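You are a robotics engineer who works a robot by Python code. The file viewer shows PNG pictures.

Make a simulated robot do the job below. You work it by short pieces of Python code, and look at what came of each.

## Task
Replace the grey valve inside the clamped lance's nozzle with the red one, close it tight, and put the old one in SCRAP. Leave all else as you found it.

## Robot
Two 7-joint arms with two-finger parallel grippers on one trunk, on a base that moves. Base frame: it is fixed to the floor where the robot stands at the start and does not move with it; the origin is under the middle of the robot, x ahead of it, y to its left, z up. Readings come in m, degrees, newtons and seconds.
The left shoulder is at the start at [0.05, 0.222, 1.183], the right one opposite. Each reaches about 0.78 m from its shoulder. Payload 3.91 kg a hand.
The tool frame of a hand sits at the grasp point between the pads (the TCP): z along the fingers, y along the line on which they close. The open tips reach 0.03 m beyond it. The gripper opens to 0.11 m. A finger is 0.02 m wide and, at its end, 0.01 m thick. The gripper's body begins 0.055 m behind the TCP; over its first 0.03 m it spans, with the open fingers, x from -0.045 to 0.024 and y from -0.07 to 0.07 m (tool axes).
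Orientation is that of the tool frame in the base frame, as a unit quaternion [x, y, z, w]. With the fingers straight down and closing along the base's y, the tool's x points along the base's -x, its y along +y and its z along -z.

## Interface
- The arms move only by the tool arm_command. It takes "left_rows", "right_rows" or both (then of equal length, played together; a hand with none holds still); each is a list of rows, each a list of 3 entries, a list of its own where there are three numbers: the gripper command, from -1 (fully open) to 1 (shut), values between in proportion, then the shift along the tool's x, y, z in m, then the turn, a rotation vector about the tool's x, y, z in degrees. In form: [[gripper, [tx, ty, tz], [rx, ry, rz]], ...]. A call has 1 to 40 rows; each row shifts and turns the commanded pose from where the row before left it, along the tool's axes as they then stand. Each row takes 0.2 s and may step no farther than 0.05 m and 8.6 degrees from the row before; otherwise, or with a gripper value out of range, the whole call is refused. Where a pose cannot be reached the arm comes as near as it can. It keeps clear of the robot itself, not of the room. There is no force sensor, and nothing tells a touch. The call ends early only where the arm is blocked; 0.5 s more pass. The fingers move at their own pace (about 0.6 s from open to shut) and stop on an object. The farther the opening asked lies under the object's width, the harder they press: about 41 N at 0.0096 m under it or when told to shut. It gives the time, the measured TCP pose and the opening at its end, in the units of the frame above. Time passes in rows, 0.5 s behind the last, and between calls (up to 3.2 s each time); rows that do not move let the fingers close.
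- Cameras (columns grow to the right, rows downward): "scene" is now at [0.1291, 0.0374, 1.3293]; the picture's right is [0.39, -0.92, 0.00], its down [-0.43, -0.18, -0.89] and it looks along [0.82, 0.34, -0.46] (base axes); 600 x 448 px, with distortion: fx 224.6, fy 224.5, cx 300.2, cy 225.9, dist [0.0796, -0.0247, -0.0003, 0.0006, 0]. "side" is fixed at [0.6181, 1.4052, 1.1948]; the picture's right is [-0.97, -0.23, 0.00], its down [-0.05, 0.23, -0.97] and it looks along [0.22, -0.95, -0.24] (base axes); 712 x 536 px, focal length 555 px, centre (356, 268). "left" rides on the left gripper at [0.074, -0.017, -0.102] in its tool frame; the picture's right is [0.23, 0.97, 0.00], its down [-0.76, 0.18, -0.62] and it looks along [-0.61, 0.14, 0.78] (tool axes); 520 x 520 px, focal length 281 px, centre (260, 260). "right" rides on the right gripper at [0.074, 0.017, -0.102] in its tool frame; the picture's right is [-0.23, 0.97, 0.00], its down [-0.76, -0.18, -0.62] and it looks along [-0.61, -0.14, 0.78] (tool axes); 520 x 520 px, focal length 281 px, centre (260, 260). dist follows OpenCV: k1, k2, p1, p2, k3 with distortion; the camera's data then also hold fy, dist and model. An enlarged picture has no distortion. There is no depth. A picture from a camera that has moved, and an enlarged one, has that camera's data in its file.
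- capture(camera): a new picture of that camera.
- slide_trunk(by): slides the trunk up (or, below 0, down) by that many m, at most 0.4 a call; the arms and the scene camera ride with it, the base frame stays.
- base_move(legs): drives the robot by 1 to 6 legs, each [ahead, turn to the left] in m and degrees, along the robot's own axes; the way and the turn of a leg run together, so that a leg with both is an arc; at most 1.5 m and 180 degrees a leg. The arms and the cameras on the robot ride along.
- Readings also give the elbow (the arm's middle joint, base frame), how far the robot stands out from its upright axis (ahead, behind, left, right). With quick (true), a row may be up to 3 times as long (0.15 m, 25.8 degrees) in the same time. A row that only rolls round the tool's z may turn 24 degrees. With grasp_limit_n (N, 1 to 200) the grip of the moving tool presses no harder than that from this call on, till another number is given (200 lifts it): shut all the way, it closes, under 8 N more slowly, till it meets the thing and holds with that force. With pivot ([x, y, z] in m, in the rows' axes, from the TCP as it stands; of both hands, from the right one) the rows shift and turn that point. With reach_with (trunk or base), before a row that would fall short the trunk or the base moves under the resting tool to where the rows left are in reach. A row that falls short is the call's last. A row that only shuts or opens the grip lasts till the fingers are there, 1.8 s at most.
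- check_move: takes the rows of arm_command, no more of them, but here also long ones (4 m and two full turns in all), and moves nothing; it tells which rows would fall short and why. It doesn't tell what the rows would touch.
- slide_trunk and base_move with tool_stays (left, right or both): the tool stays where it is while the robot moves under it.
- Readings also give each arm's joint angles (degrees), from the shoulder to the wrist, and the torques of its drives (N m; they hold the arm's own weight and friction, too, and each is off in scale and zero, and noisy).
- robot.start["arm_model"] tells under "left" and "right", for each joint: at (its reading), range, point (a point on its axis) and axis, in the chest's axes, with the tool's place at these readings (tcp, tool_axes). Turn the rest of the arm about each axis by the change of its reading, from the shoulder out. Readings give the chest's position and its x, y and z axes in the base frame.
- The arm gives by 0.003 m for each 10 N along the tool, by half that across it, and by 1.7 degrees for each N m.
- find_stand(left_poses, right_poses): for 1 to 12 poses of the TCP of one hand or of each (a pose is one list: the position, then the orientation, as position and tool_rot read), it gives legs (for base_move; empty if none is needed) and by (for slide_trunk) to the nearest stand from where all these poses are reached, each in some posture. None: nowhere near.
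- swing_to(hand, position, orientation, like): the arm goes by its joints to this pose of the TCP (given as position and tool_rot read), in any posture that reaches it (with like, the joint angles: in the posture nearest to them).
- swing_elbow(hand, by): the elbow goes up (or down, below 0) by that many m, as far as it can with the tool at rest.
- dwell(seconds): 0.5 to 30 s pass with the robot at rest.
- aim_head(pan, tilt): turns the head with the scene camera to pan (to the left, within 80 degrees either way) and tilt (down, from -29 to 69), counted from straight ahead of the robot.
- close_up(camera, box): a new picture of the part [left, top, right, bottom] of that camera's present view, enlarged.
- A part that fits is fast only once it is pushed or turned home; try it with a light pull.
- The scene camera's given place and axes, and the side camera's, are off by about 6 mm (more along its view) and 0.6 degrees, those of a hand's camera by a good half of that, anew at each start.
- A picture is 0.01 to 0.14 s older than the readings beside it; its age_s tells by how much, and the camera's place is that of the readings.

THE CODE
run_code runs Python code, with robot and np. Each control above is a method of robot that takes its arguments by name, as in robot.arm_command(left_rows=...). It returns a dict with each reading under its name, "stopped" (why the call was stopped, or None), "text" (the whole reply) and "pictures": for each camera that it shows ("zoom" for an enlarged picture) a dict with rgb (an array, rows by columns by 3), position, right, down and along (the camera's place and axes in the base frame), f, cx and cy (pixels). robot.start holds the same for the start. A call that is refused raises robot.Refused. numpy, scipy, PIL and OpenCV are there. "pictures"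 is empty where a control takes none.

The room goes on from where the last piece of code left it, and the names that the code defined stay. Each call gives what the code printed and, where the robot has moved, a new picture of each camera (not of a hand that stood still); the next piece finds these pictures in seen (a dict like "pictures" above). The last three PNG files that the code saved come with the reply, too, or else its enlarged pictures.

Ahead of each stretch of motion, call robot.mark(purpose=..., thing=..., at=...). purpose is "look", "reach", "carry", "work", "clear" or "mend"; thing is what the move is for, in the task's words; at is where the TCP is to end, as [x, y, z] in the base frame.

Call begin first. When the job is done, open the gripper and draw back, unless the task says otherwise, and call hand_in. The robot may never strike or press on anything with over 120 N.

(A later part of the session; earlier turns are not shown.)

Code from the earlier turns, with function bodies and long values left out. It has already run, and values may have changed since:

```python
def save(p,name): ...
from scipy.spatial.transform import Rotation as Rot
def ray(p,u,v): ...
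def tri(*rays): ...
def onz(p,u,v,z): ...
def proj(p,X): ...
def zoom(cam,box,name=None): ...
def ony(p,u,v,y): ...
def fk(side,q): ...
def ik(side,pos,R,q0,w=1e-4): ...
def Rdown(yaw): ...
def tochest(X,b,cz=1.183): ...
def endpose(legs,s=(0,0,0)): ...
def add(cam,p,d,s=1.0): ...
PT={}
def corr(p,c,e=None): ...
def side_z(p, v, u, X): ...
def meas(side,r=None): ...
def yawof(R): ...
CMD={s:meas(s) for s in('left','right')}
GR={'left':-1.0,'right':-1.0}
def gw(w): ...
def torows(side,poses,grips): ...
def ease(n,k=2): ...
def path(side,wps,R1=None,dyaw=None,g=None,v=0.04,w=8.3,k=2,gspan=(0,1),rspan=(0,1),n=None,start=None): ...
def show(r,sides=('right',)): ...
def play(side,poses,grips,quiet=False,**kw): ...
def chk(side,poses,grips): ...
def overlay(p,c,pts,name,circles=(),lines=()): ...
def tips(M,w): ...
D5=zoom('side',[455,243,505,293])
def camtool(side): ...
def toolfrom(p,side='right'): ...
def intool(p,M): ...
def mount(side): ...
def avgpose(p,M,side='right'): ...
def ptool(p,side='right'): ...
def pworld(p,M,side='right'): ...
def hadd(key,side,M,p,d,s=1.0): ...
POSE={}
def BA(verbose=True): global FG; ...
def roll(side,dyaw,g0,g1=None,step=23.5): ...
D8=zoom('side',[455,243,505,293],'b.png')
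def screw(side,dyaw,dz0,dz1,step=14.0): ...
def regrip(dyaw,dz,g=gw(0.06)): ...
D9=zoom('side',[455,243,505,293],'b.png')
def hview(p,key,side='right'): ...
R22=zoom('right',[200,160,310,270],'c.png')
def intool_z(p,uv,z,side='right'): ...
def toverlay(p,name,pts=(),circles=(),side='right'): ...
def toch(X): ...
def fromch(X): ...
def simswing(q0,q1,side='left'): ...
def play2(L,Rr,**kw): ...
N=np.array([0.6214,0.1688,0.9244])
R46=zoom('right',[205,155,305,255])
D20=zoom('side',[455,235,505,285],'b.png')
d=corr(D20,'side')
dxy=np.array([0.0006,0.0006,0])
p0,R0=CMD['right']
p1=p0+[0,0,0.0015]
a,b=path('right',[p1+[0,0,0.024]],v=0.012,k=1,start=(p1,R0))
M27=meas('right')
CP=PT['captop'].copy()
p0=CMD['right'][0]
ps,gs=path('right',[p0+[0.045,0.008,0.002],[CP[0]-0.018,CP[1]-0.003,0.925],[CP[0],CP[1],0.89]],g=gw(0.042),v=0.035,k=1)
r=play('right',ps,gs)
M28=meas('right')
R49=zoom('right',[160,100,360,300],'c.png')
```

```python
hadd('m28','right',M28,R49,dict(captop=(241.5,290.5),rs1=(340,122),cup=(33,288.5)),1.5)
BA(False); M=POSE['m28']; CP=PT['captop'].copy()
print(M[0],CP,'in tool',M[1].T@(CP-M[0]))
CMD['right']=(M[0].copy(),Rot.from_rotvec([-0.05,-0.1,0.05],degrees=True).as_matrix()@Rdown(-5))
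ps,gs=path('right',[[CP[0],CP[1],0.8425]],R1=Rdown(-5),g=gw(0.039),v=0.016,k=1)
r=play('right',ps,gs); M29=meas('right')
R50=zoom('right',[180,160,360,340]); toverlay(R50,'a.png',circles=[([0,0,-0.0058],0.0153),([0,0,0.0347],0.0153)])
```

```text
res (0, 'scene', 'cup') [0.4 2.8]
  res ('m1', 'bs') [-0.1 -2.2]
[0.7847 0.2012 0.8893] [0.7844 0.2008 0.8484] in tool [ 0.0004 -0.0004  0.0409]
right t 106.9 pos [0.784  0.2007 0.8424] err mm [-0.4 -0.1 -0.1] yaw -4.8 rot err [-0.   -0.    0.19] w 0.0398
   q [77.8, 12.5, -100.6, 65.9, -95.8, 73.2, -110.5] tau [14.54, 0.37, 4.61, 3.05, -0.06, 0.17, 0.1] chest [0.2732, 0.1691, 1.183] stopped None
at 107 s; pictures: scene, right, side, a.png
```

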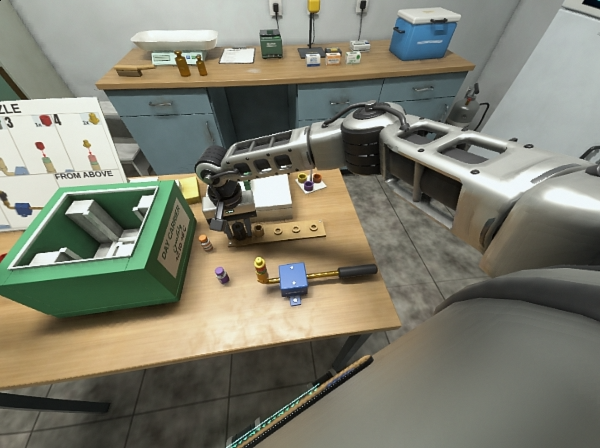

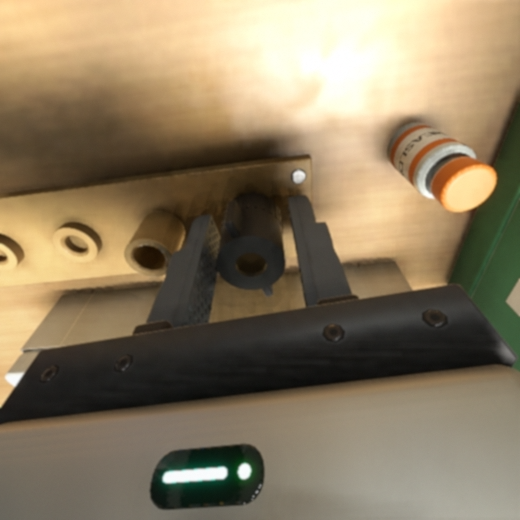

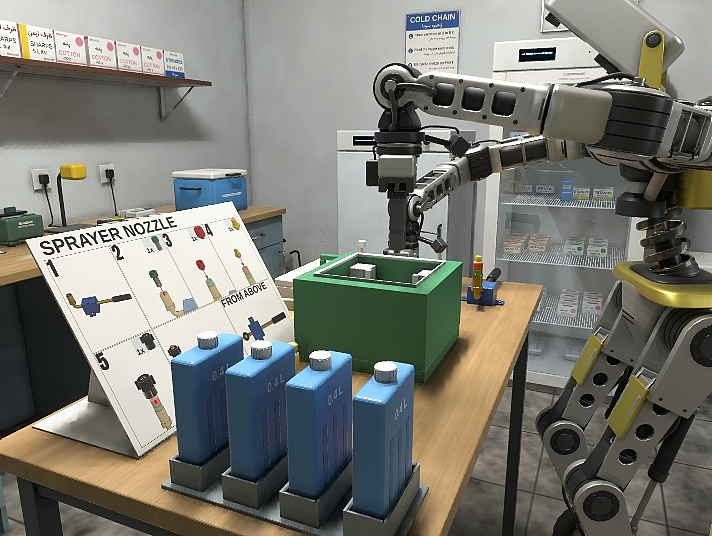

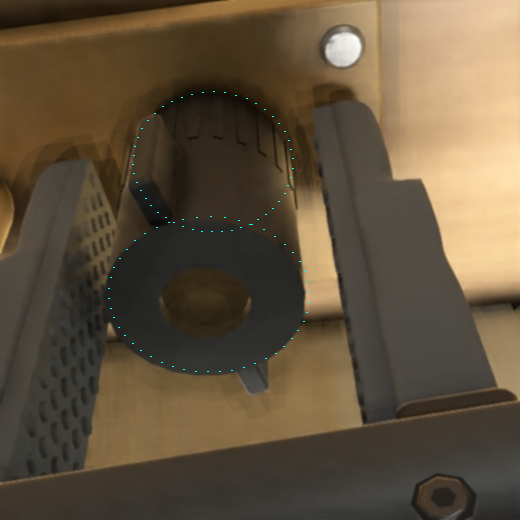

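```python
p0,R0=CMD['right']
r=play('right',[(p0,R0)],[1.0],quiet=True,grasp_limit_n=200); print(r['right_grip_width'])
robot.mark(purpose='carry',thing="the nozzle's cap (over the stack)",at=[N[0],N[1],0.915])
a,b=path('right',[p0+[0,0,0.035]],n=3,k=1)
ps,gs=path('right',[p0+[-0.025,-0.005,0.095],[0.665,0.177,0.978],[N[0],N[1],0.966]],R1=Rdown(83),v=0.035,k=1,start=a[-1],rspan=(0.05,1))
chk('right',a+ps,b+gs)
r=play('right',a+ps,b+gs); M30=meas('right')
R51=zoom('right',[190,130,340,280]); toverlay(R51,'a.png',circles=[([0,0,0.0347],0.0153),([0,0,0.0552],0.0105),([0,0,0.082],0.0115)])
D23=zoom('side',[455,235,505,285],'b.png'); R52=zoom('right',[130,0,330,200],'c.png')
```

```text
0.0294
every row is in reach
right t 111.6 pos [0.6221 0.1678 0.9656] err mm [ 0.7 -1.  -0.4] yaw 83.2 rot err [0.1  0.24 0.19] w 0.0294
   q [91.0, 28.2, -96.8, 117.3, -91.9, 83.8, -164.7] tau [11.3, -0.04, 4.87, 2.48, -0.17, 0.24, 0.07] chest [0.2724, 0.1697, 1.1854] stopped None
at 112 s; pictures: scene, right, side, a.png, b.png, c.png
```

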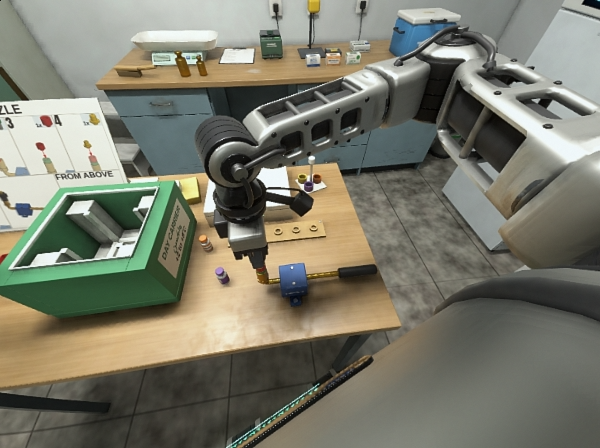

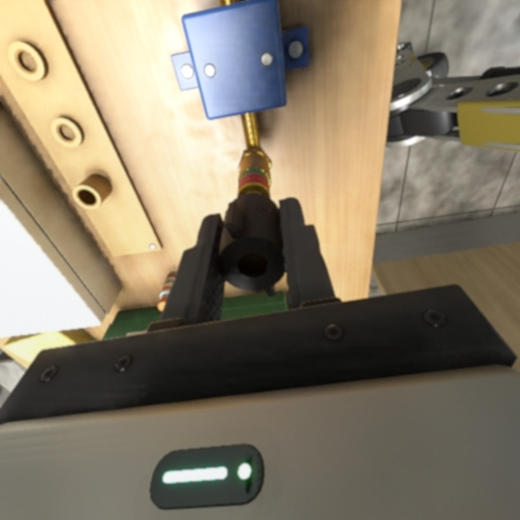

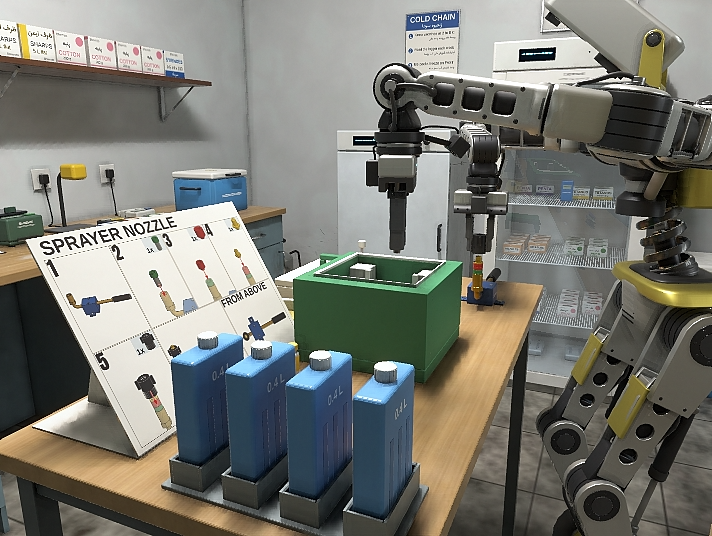

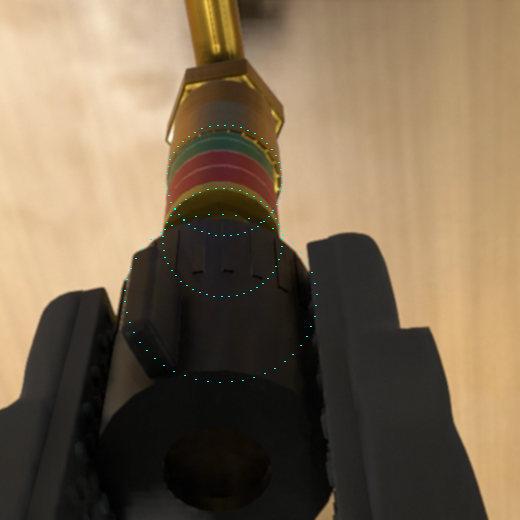

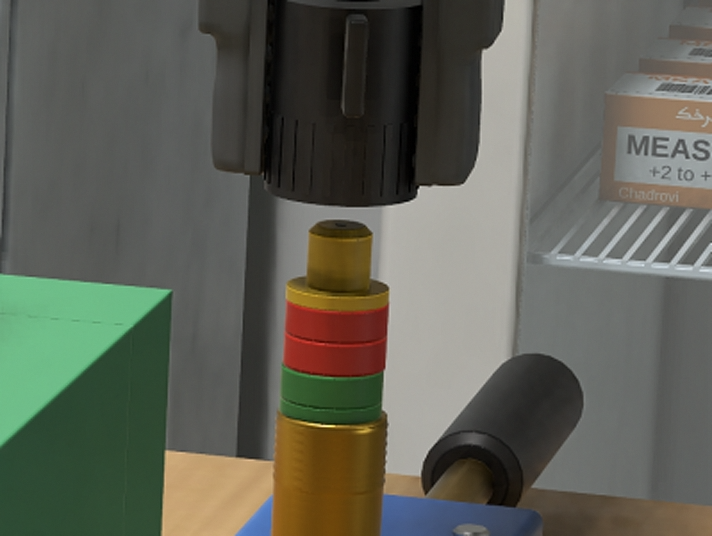

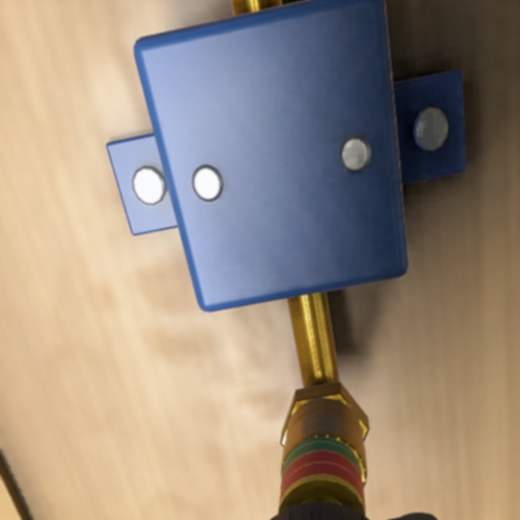

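```python
hadd('m30','right',M30,R52,dict(bs=(149.5,185.5),cs2=(207.5,182.5),cs1=(356,154.5),fs=(431,129)),1.3)
hadd('m30','right',M30,seen['right'],dict(r3=(28,61),r2=(67,132),cup=(87,198),rs1=(152.5,247)),0.8)
R53=zoom('right',[120,70,250,200]);
BA(False); M=POSE['m30']; print(M[0],M[1][:,2],'N-TCP',N-M[0])
d=corr(D23,'side'); print('cap',side_z(d,189,341.5,N),'flange',side_z(d,290,337.5,N),'body',side_z(d,420,331.5,N))
R54=zoom('right',[210,145,296,231]); 
overlay(hview(R54,'m30'),'right',[],'a.png',circles=[([N[0],N[1],0.9113],0.0105),([N[0],N[1],0.8945],0.0105),([N[0],N[1],0.8845],0.0115),(M[0]+M[1]@[0,0,0.0347],0.0153)])
overlay(hview(R22,'m11'),'right',[],'b.png',circles=[([N[0],N[1],0.9113],0.0105),([N[0],N[1],0.8945],0.0105),([N[0],N[1],0.8845],0.0115)])
S5=zoom('scene',[240,245,280,290],'c.png')
```

```text
res (0, 'scene', 'cup') [0.3 2.7]
[0.6218 0.1685 0.9659] [-0.004   0.0027 -1.    ] N-TCP [-0.0004  0.0003 -0.0415]
cap [0.6221 0.1688 0.9323] flange [0.6218 0.1688 0.9109] body [0.6216 0.1688 0.8829]
at 112 s; pictures: a.png, b.png, c.png
```

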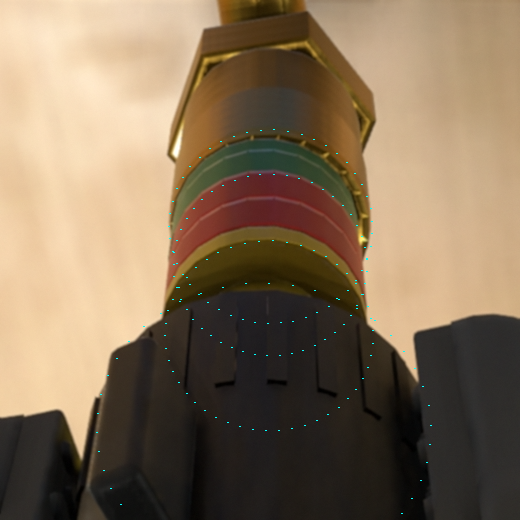

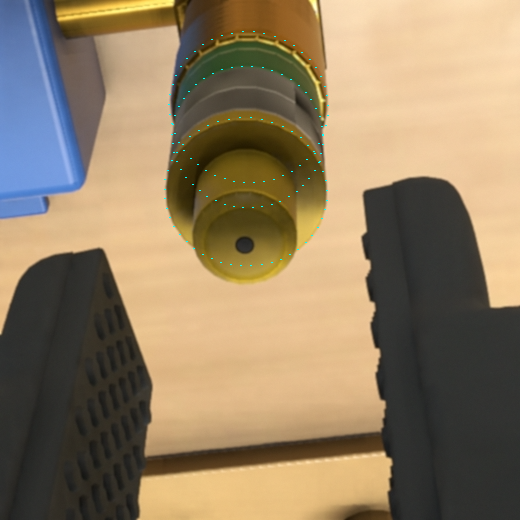

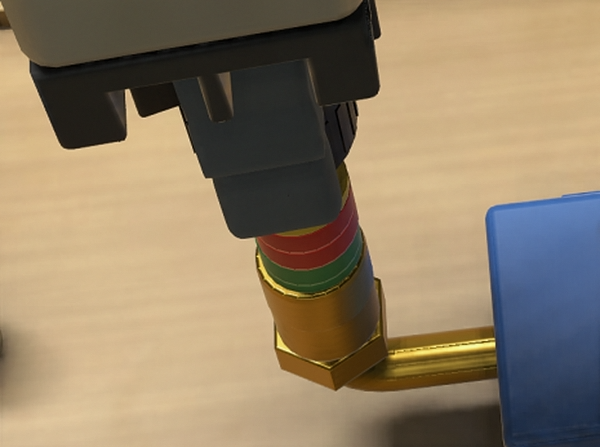

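```python
for nm,p,uv in(('closed',D5,(331,374)),('757',D8,(331,355)),('free',D9,(331,334))): print(nm,side_z(corr(p,'side'),uv[1],uv[0],N))
CMD['right']=(M[0].copy(),Rot.from_rotvec([0.1,0.2,0.1],degrees=True).as_matrix()@Rdown(83))
ps,gs=path('right',[[N[0]-0.0001,N[1],0.952],[N[0]-0.0001,N[1],0.9132]],R1=Rdown(83),v=0.005,k=1,rspan=(0,0.25))
r=play('right',ps,gs); M31=meas('right')
R55=zoom('right',[180,160,360,340],'a.png'); D24=zoom('side',[455,243,505,293],'b.png')
```

```text
closed [0.6212 0.1688 0.8744]
757 [0.6215 0.1688 0.8785]
free [0.6217 0.1688 0.883 ]
right t 114.5 pos [0.6218 0.1682 0.9146] err mm [ 0.5 -0.6  1.4] yaw 83.0 rot err [-0.25 -0.07  0.03] w 0.0293
   q [85.6, 27.1, -101.4, 115.4, -99.5, 79.8, -164.0] tau [9.85, -0.52, 3.82, 3.27, -0.15, -0.19, 0.09] chest [0.2723, 0.1696, 1.1853] stopped None
at 114 s; pictures: scene, right, side, a.png, b.png
```

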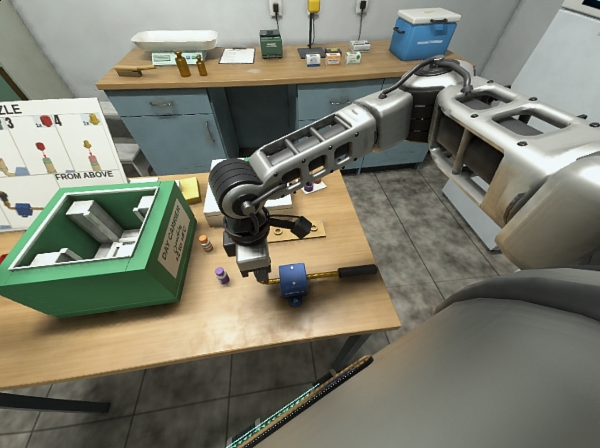

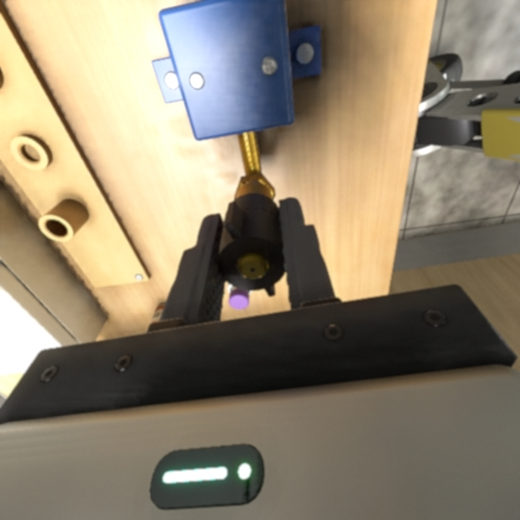

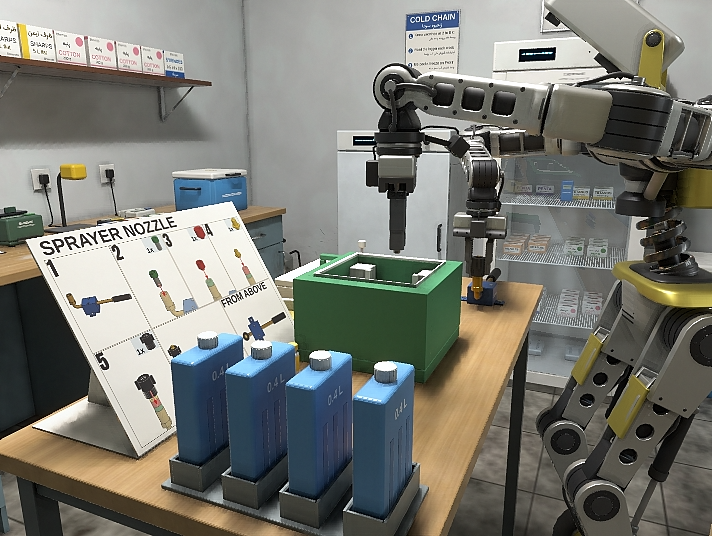

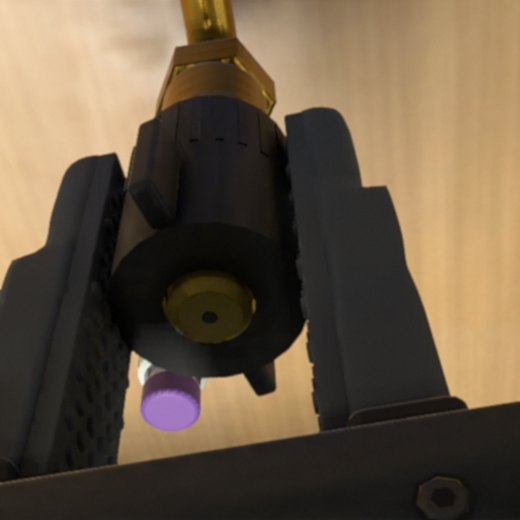

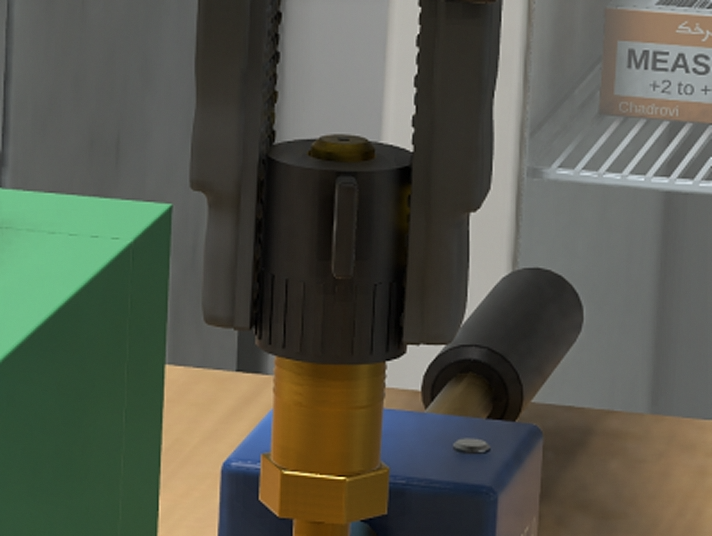

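```python
robot.mark(purpose='work',thing="the nozzle's cap (screw on tight)",at=[N[0],N[1],0.909])
p0,R0=CMD['right']
ps,gs=path('right',[p0+[-0.0002,0.0002,-0.0019]],dyaw=-332,w=8.58,k=1)
print(len(ps)); chk('right',ps,gs)
r=play('right',ps,gs); M32=meas('right')
R56=zoom('right',[180,160,360,340],'a.png'); D25=zoom('side',[455,243,505,293],'b.png')
```

```text
40
every row is in reach
right t 122.8 pos [0.6216 0.1689 0.9123] err mm [ 0.5 -0.1  1. ] yaw -249.2 rot err [ 0.12 -0.22 -0.22] w 0.0293
   q [62.8, 27.0, -77.1, 115.7, -112.3, 100.0, 162.5] tau [11.12, -0.27, 5.33, 4.45, -0.07, 0.32, 0.14] chest [0.2717, 0.1685, 1.1821] stopped None
at 123 s; pictures: scene, right, side, a.png, b.png
```

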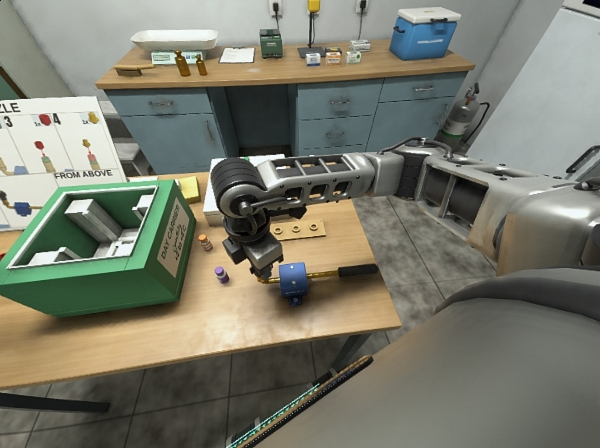

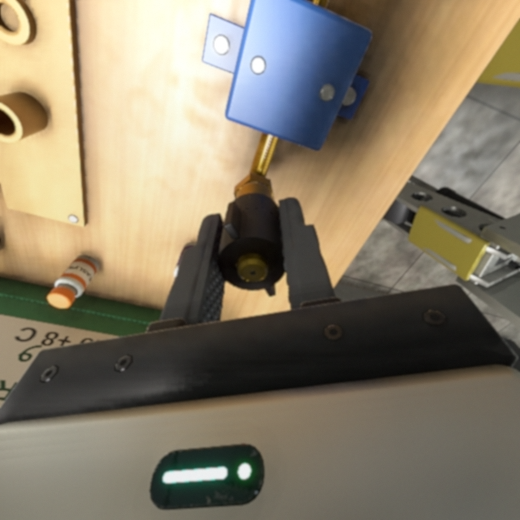

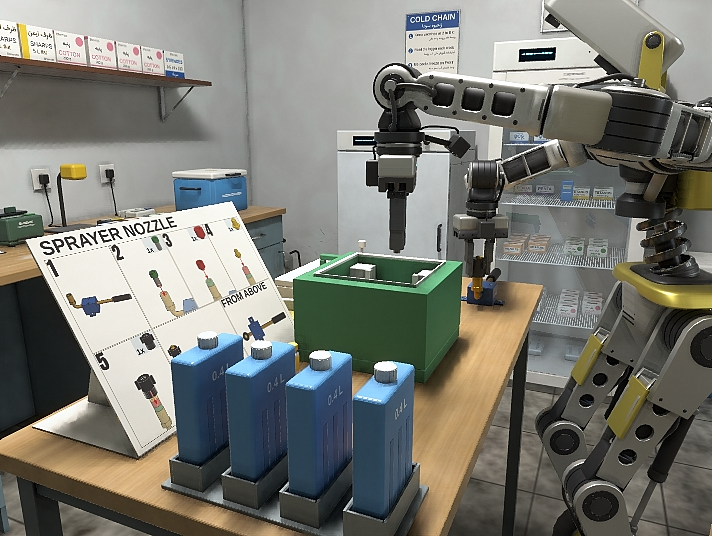

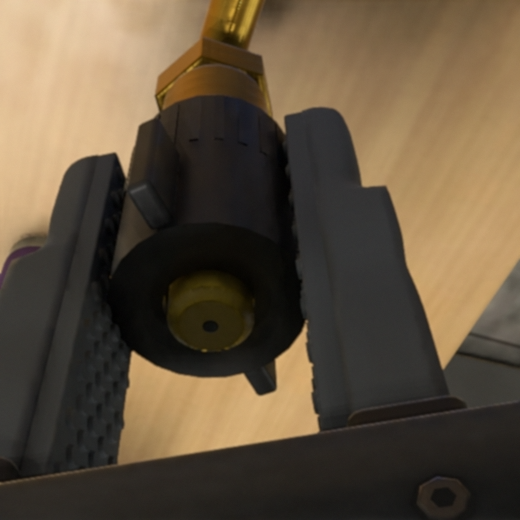

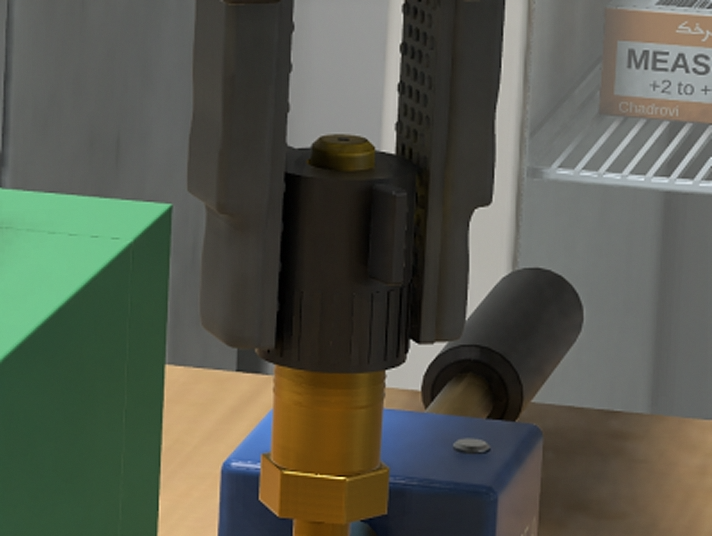

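```python
r=regrip(332,0.0005)
M33=meas('right'); R57=zoom('right',[180,160,360,340]); toverlay(R57,'a.png',pts=[[0,0,-0.0125]],circles=[([0,0,-0.0063],0.0153)])
ps=[CMD['right']]+screw('right',-270,-0.0007,-0.0008); gs=[1.0]*len(ps)
r=play('right',ps,gs)
D26=zoom('side',[455,243,505,293],'b.png'); R58=zoom('right',[180,160,360,340],'c.png')
```

```text
right t 126.9 pos [0.6219 0.1684 0.914 ] err mm [ 0.8 -0.6  2.2] yaw 83.0 rot err [ 0.08 -0.09  0.03] w 0.0599
   q [86.3, 27.2, -101.6, 115.8, -99.0, 79.4, -163.9] tau [11.81, 0.09, 4.93, 2.79, -0.03, 0.13, -0.02] chest [0.2716, 0.1685, 1.182] stopped None
right t 132.1 pos [0.6223 0.1693 0.9121] err mm [1.2 0.3 1.8] yaw -187.3 rot err [ 0.11 -0.01 -0.34] w 0.0298
   q [68.4, 27.8, -83.1, 115.6, -108.7, 94.9, 102.4] tau [9.46, 1.24, 3.81, 4.57, 0.33, 0.33, 0.09] chest [0.2717, 0.1687, 1.1823] stopped None
at 132 s; pictures: scene, right, side, a.png, b.png, c.png
```

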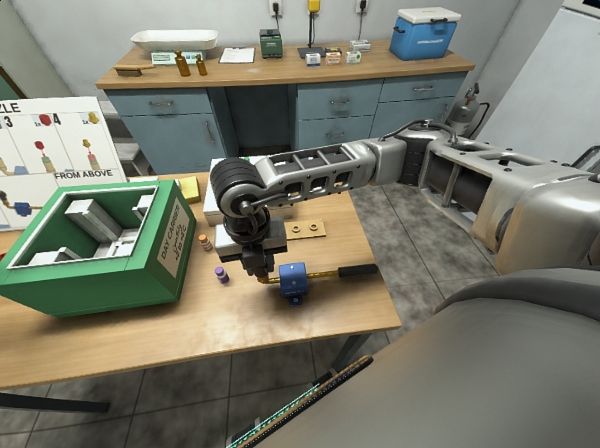

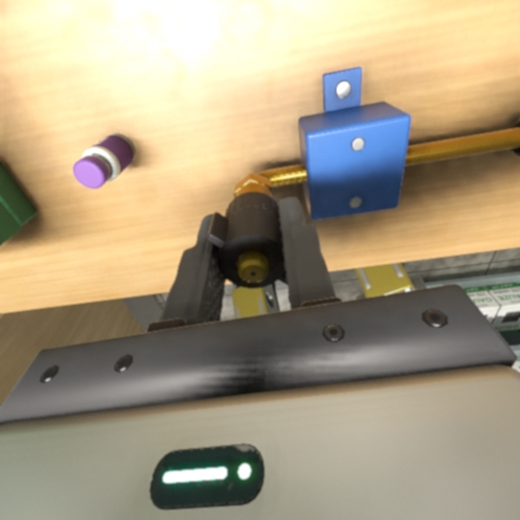

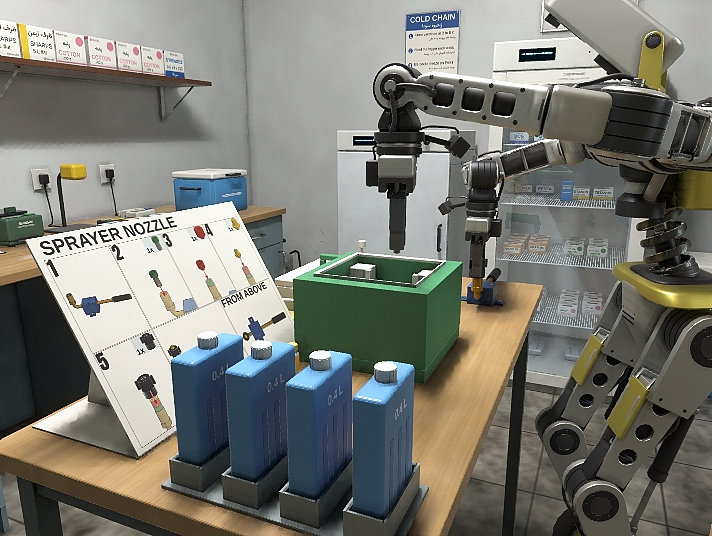

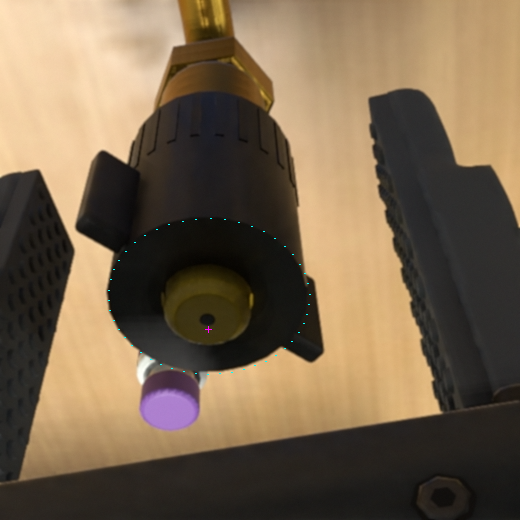

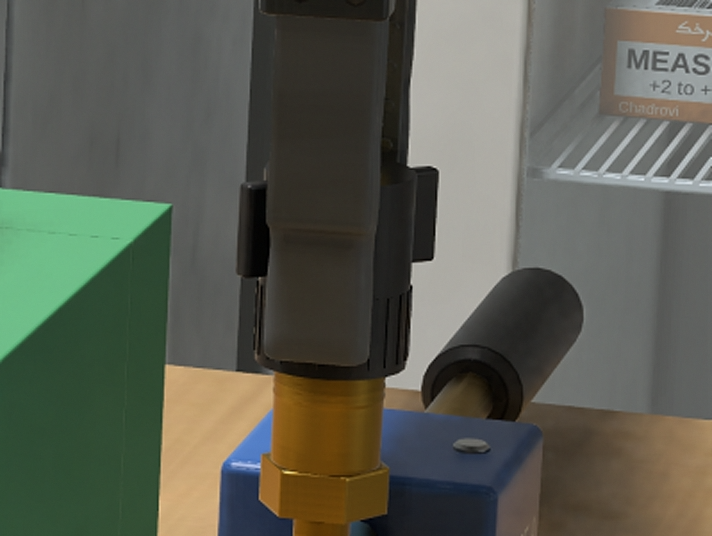

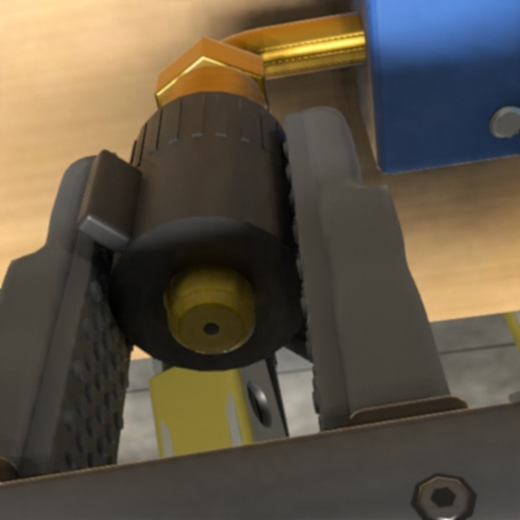

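```python
p0,R0=CMD['right']; CMD['right']=(p0+[0.0006,0,0.0018],R0)
def regrip2(dyaw,target,g=gw(0.06)):
    p0,R0=CMD['right']; p1=np.array(target,float)
    ps=[(p1,R0),(p1,R0)]; gs=[GR['right'],g]
    CMD['right']=(p1,R0); a,b=roll('right',dyaw,g); CMD['right']=(p0,R0)
    return play('right',ps+a,gs+b)
r=regrip2(242,[N[0],N[1],0.9122])
R59=zoom('right',[180,160,360,340]); toverlay(R59,'a.png',pts=[[0,0,-0.0125]],circles=[([0,0,-0.005],0.0153)])
ps=[CMD['right']]+screw('right',-300,-0.0008,-0.0008); gs=[1.0]*len(ps)
r=play('right',ps,gs)
D27=zoom('side',[455,243,505,293],'b.png'); R60=zoom('right',[180,160,360,340],'c.png')
```

```text
right t 135.5 pos [0.6207 0.1688 0.913 ] err mm [-0.7  0.   0.8] yaw 55.3 rot err [ 0.05 -0.1   0.28] w 0.0598
   q [85.2, 27.3, -100.7, 115.8, -99.8, 80.3, -136.1] tau [11.46, 0.36, 4.94, 3.19, -0.12, 0.08, 0.02] chest [0.2716, 0.169, 1.1811] stopped None
right t 141.1 pos [0.6221 0.1671 0.9103] err mm [ 0.7 -1.7 -0.3] yaw -245.3 rot err [ 0.1  -0.06 -0.25] w 0.0299
   q [62.7, 27.1, -77.8, 115.5, -112.5, 99.1, 158.5] tau [9.55, -1.52, 4.61, 4.45, 0.33, 0.18, 0.13] chest [0.2727, 0.1697, 1.1841] stopped None
at 141 s; pictures: scene, right, side, a.png, b.png, c.png
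```

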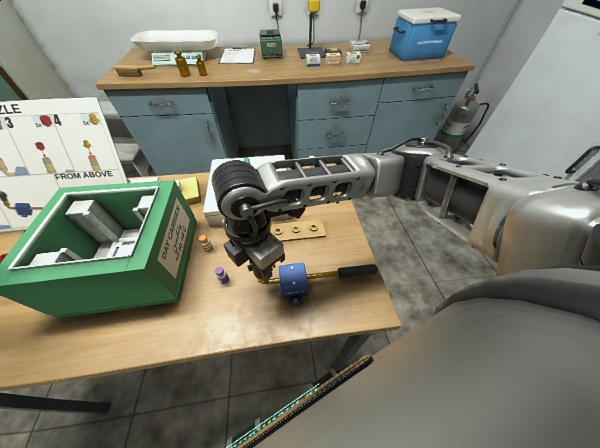

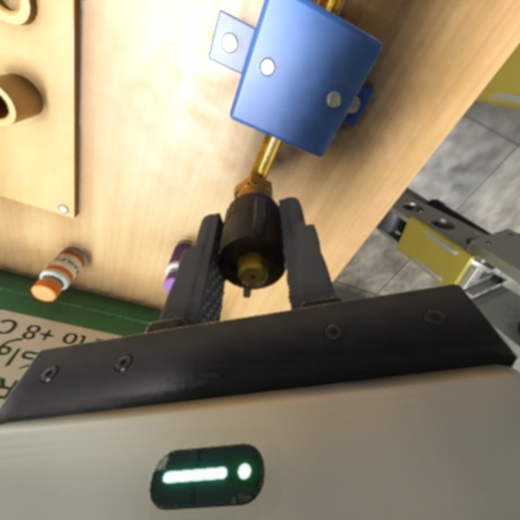

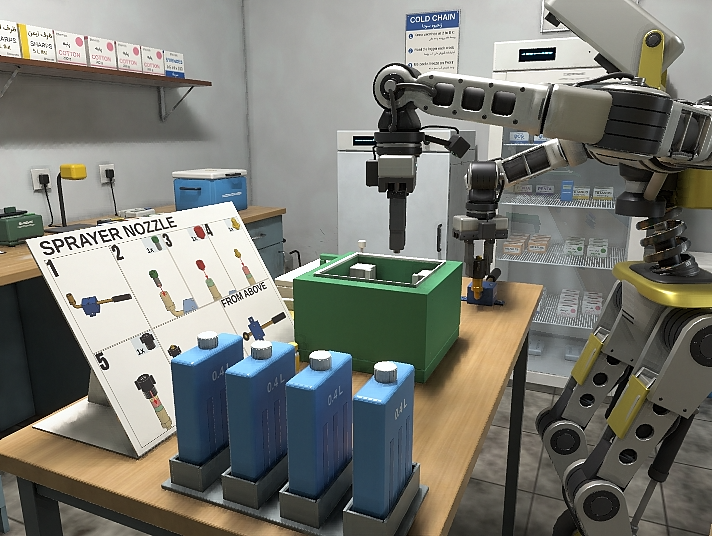

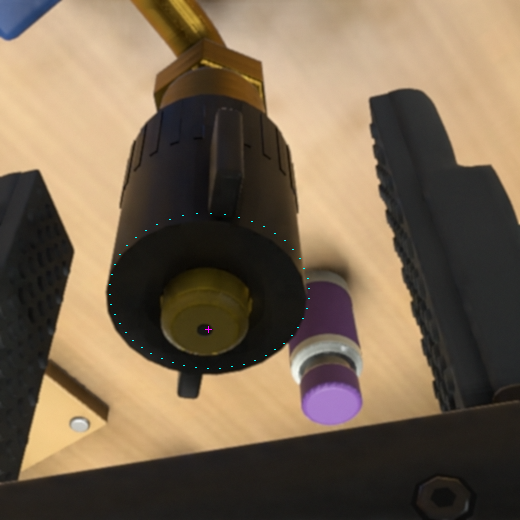

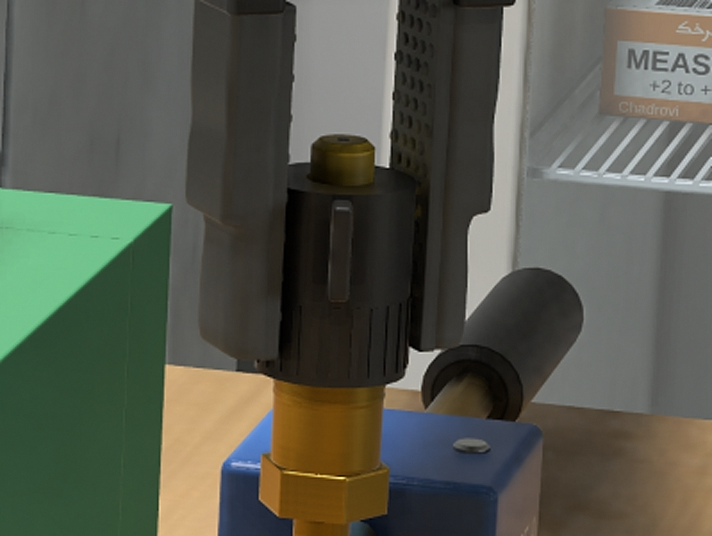

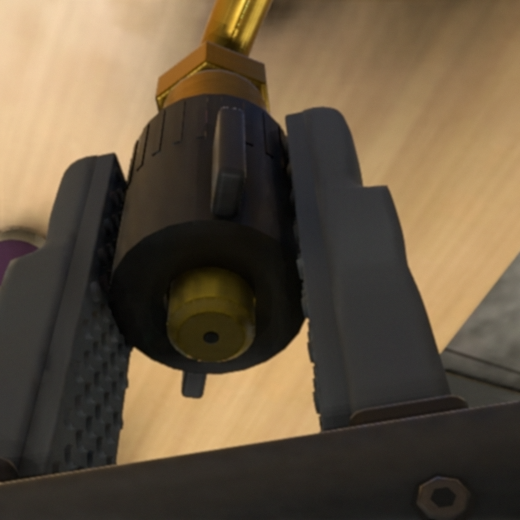

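```python
r=regrip2(324,[N[0],N[1]+0.0004,0.9112])
R61=zoom('right',[180,160,360,340]); toverlay(R61,'a.png',pts=[[0,0,-0.0128]],circles=[([0,0,-0.0043],0.0153)])
ps=[CMD['right']]+screw('right',-184,-0.0005,-0.0005,step=12); gs=[1.0]*len(ps)
r=play('right',ps,gs)
D28=zoom('side',[455,243,505,293],'b.png'); R62=zoom('right',[180,160,360,340],'c.png')
```

```text
right t 145.0 pos [0.6213 0.1687 0.9113] err mm [-0.1 -0.5  0.1] yaw 79.1 rot err [ 0.31 -0.19  0.13] w 0.06
   q [86.3, 27.0, -102.4, 115.7, -99.3, 78.7, -159.8] tau [10.76, -0.23, 4.97, 2.97, -0.1, 0.14, 0.07] chest [0.2716, 0.1696, 1.1808] stopped None
right t 149.6 pos [0.6219 0.17   0.9102] err mm [0.5 0.8 0. ] yaw -105.0 rot err [0.02 0.16 0.05] w 0.0295
   q [75.4, 28.0, -91.0, 115.2, -105.0, 88.4, 21.9] tau [10.55, 0.77, 4.95, 3.87, 0.06, 0.65, 0.25] chest [0.2735, 0.1711, 1.1827] stopped None
at 150 s; pictures: scene, right, side, a.png, b.png, c.png
```

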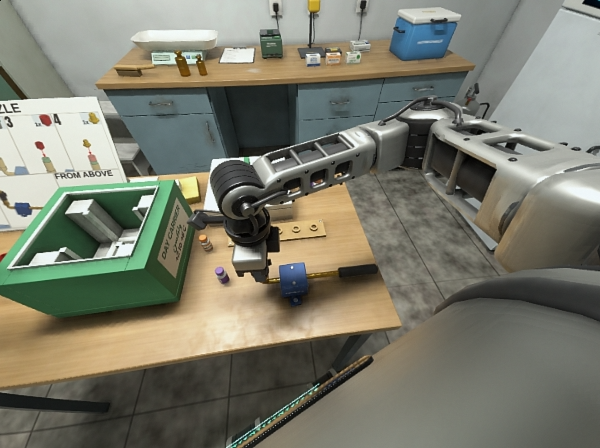

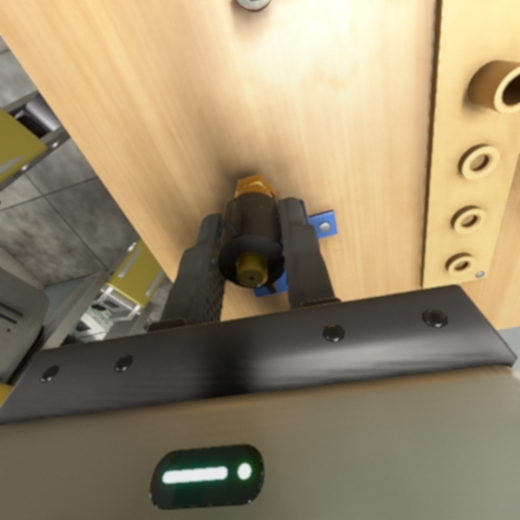

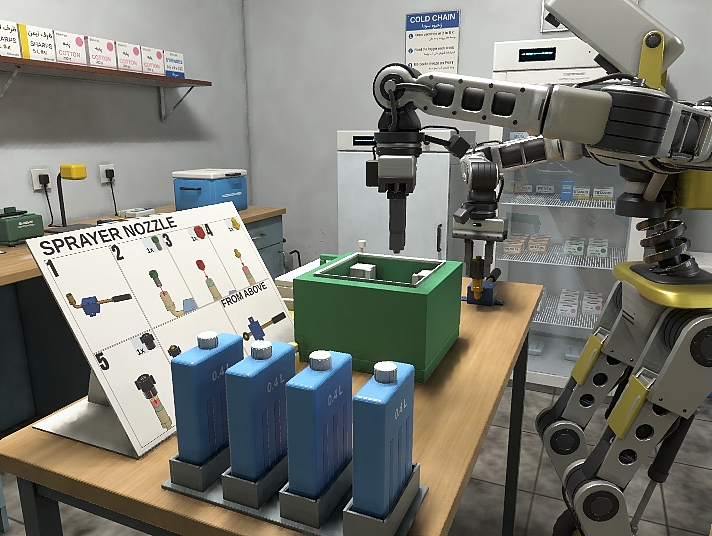

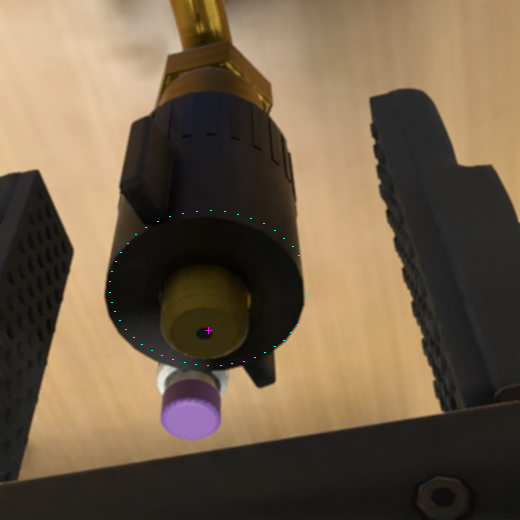

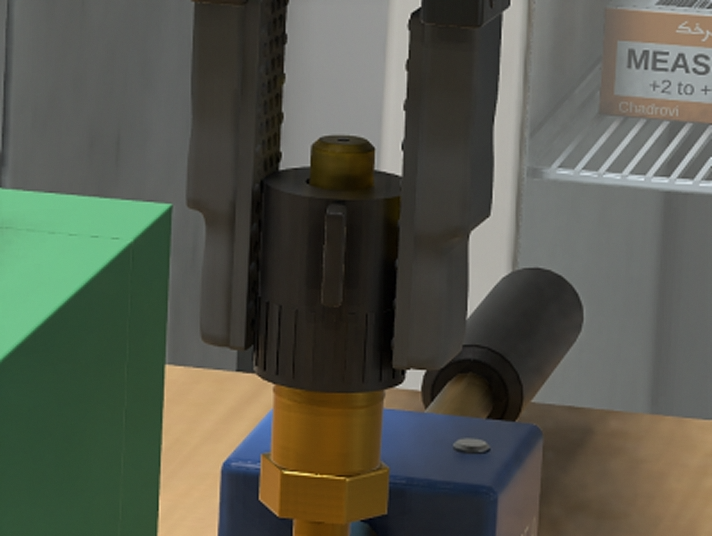

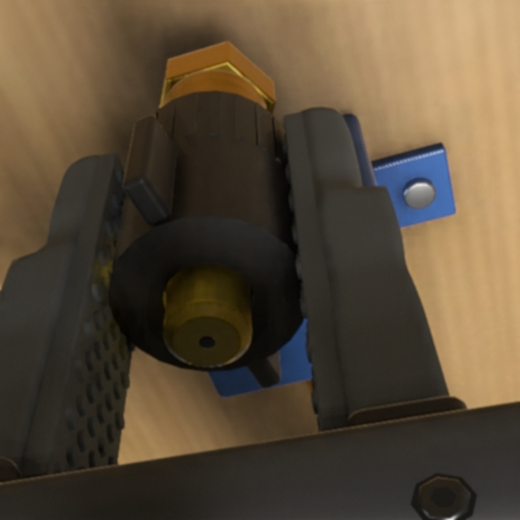

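```python
ps,gs=path('right',[CMD['right'][0]],dyaw=-12,n=4,k=0)
r=play('right',ps,gs)
D29=zoom('side',[455,243,505,293],'b.png'); R63=zoom('right',[180,160,360,340],'c.png')
```

```text
right t 150.7 pos [0.6219 0.17   0.9102] err mm [0.5 0.8 0. ] yaw -116.5 rot err [0.1  0.06 0.5 ] w 0.0295
   q [74.4, 28.1, -90.0, 115.2, -105.5, 89.2, 33.1] tau [10.89, 0.68, 4.55, 3.73, 0.11, 0.84, 0.69] chest [0.2735, 0.171, 1.1827] stopped None
at 151 s; pictures: scene, right, side, b.png, c.png
```

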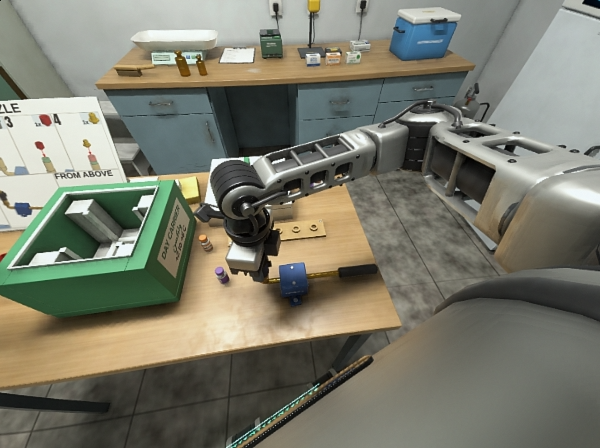

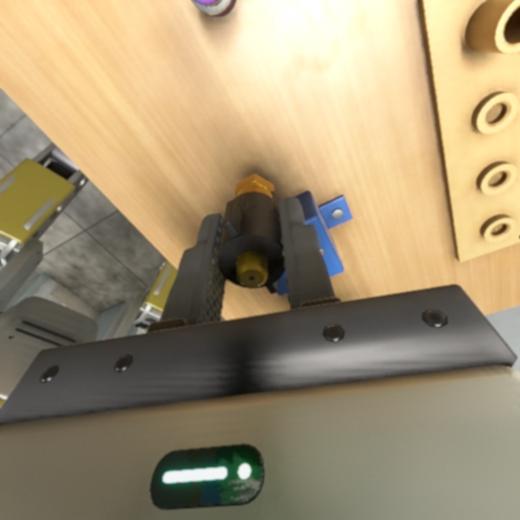

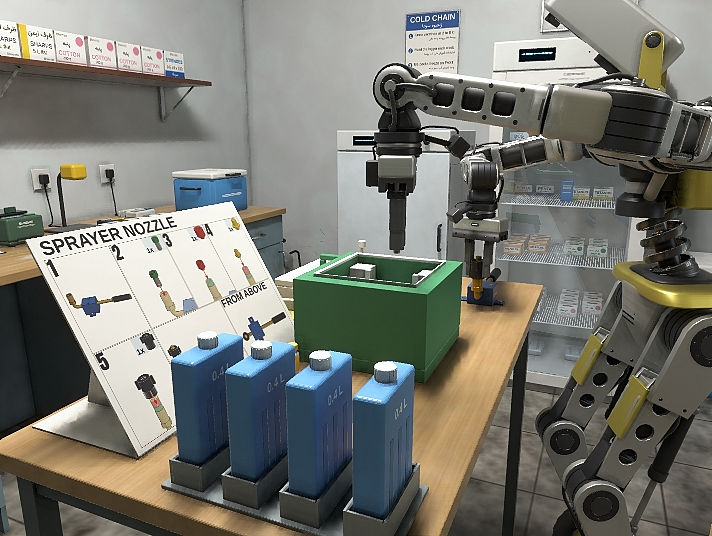

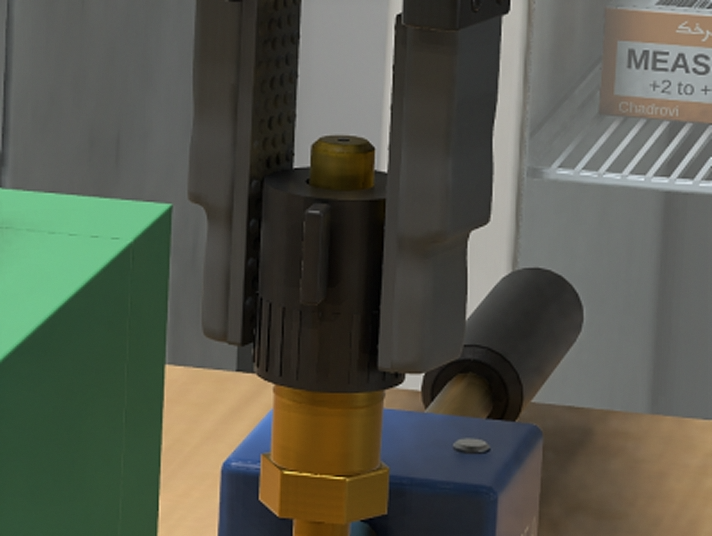

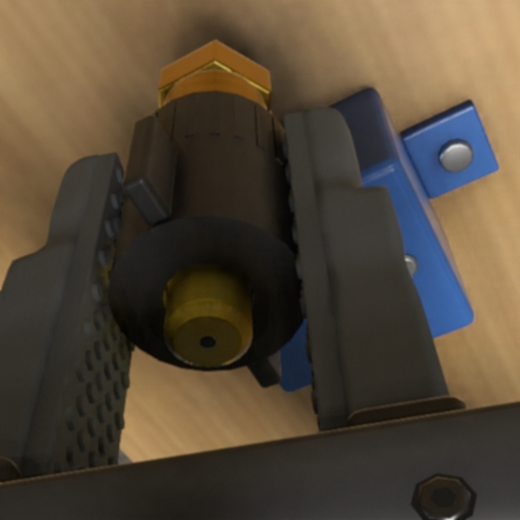

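```python
p0,R0=CMD['right']
robot.mark(purpose='clear',thing="the nozzle's cap",at=[0.60,0.09,1.04])
ps,gs=[(p0,R0)],[gw(0.05)]; GR['right']=gw(0.05)
a,b=path('right',[p0+[0,0,0.06],[0.60,0.09,1.04]],g=-1,gspan=(0.4,1),v=0.035,k=2)
r=play('right',ps+a,gs+b); show(r,('left',))
D30=zoom('side',[455,243,505,293],'b.png'); S6=zoom('scene',[235,245,315,310],'a.png')
L9=zoom('left',[220,150,350,280],'c.png'); ML6=meas('left')
lw=corr(pworld(L9,avgpose(L9,ML6,'left'),'left'),'left')
print('bottom',onz(lw,168,107,0.801),onz(lw,427,197,0.801))
for z in(0.815,0.82,0.825,0.83): print(z,[onz(lw,*uv,z).round(3) for uv in((157,138),(440,238),(105,350),(248,398),(385,335))])
```

```text
right t 153.2 pos [0.5983 0.089  1.0401] err mm [-1.7 -1.   0.1] yaw -117.1 rot err [-0.08 -0.32 -0.07] w 0.1095
   q [87.8, 43.7, -76.1, 131.3, -83.3, 100.4, 34.4] tau [9.81, 0.6, 4.3, 1.68, -0.06, 0.16, -0.05] chest [0.2718, 0.1691, 1.1793] stopped None
left t 153.2 pos [0.7356 0.6202 1.0591] err mm [ 0.6  0.2 -0.9] yaw 4.9 rot err [ 0.11  0.   -0.07] w 0.0199
   q [95.5, 50.2, -85.1, 68.5, 89.8, -99.7, 13.9] tau [14.29, -1.27, 5.7, -0.46, 0.12, -0.03, 0.0] chest [0.2718, 0.1691, 1.1793] stopped None
bottom [0.8053 0.6425 0.801 ] [0.8082 0.7378 0.801 ]
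0.815 [array([0.811, 0.64 , 0.815]), array([0.815, 0.743, 0.815]), array([0.894, 0.647, 0.815]), array([0.899, 0.705, 0.815]), array([0.857, 0.742, 0.815])]
0.82 [array([0.809, 0.64 , 0.82 ]), array([0.813, 0.741, 0.82 ]), array([0.891, 0.647, 0.82 ]), array([0.895, 0.703, 0.82 ]), array([0.854, 0.74 , 0.82 ])]
0.825 [array([0.807, 0.639, 0.825]), array([0.811, 0.739, 0.825]), array([0.888, 0.646, 0.825]), array([0.892, 0.702, 0.825]), array([0.851, 0.738, 0.825])]
0.83 [array([0.805, 0.638, 0.83 ]), array([0.809, 0.737, 0.83 ]), array([0.885, 0.645, 0.83 ]), array([0.889, 0.7  , 0.83 ]), array([0.849, 0.736, 0.83 ])]
at 153 s; pictures: scene, right, side, b.png, a.png, c.png
```

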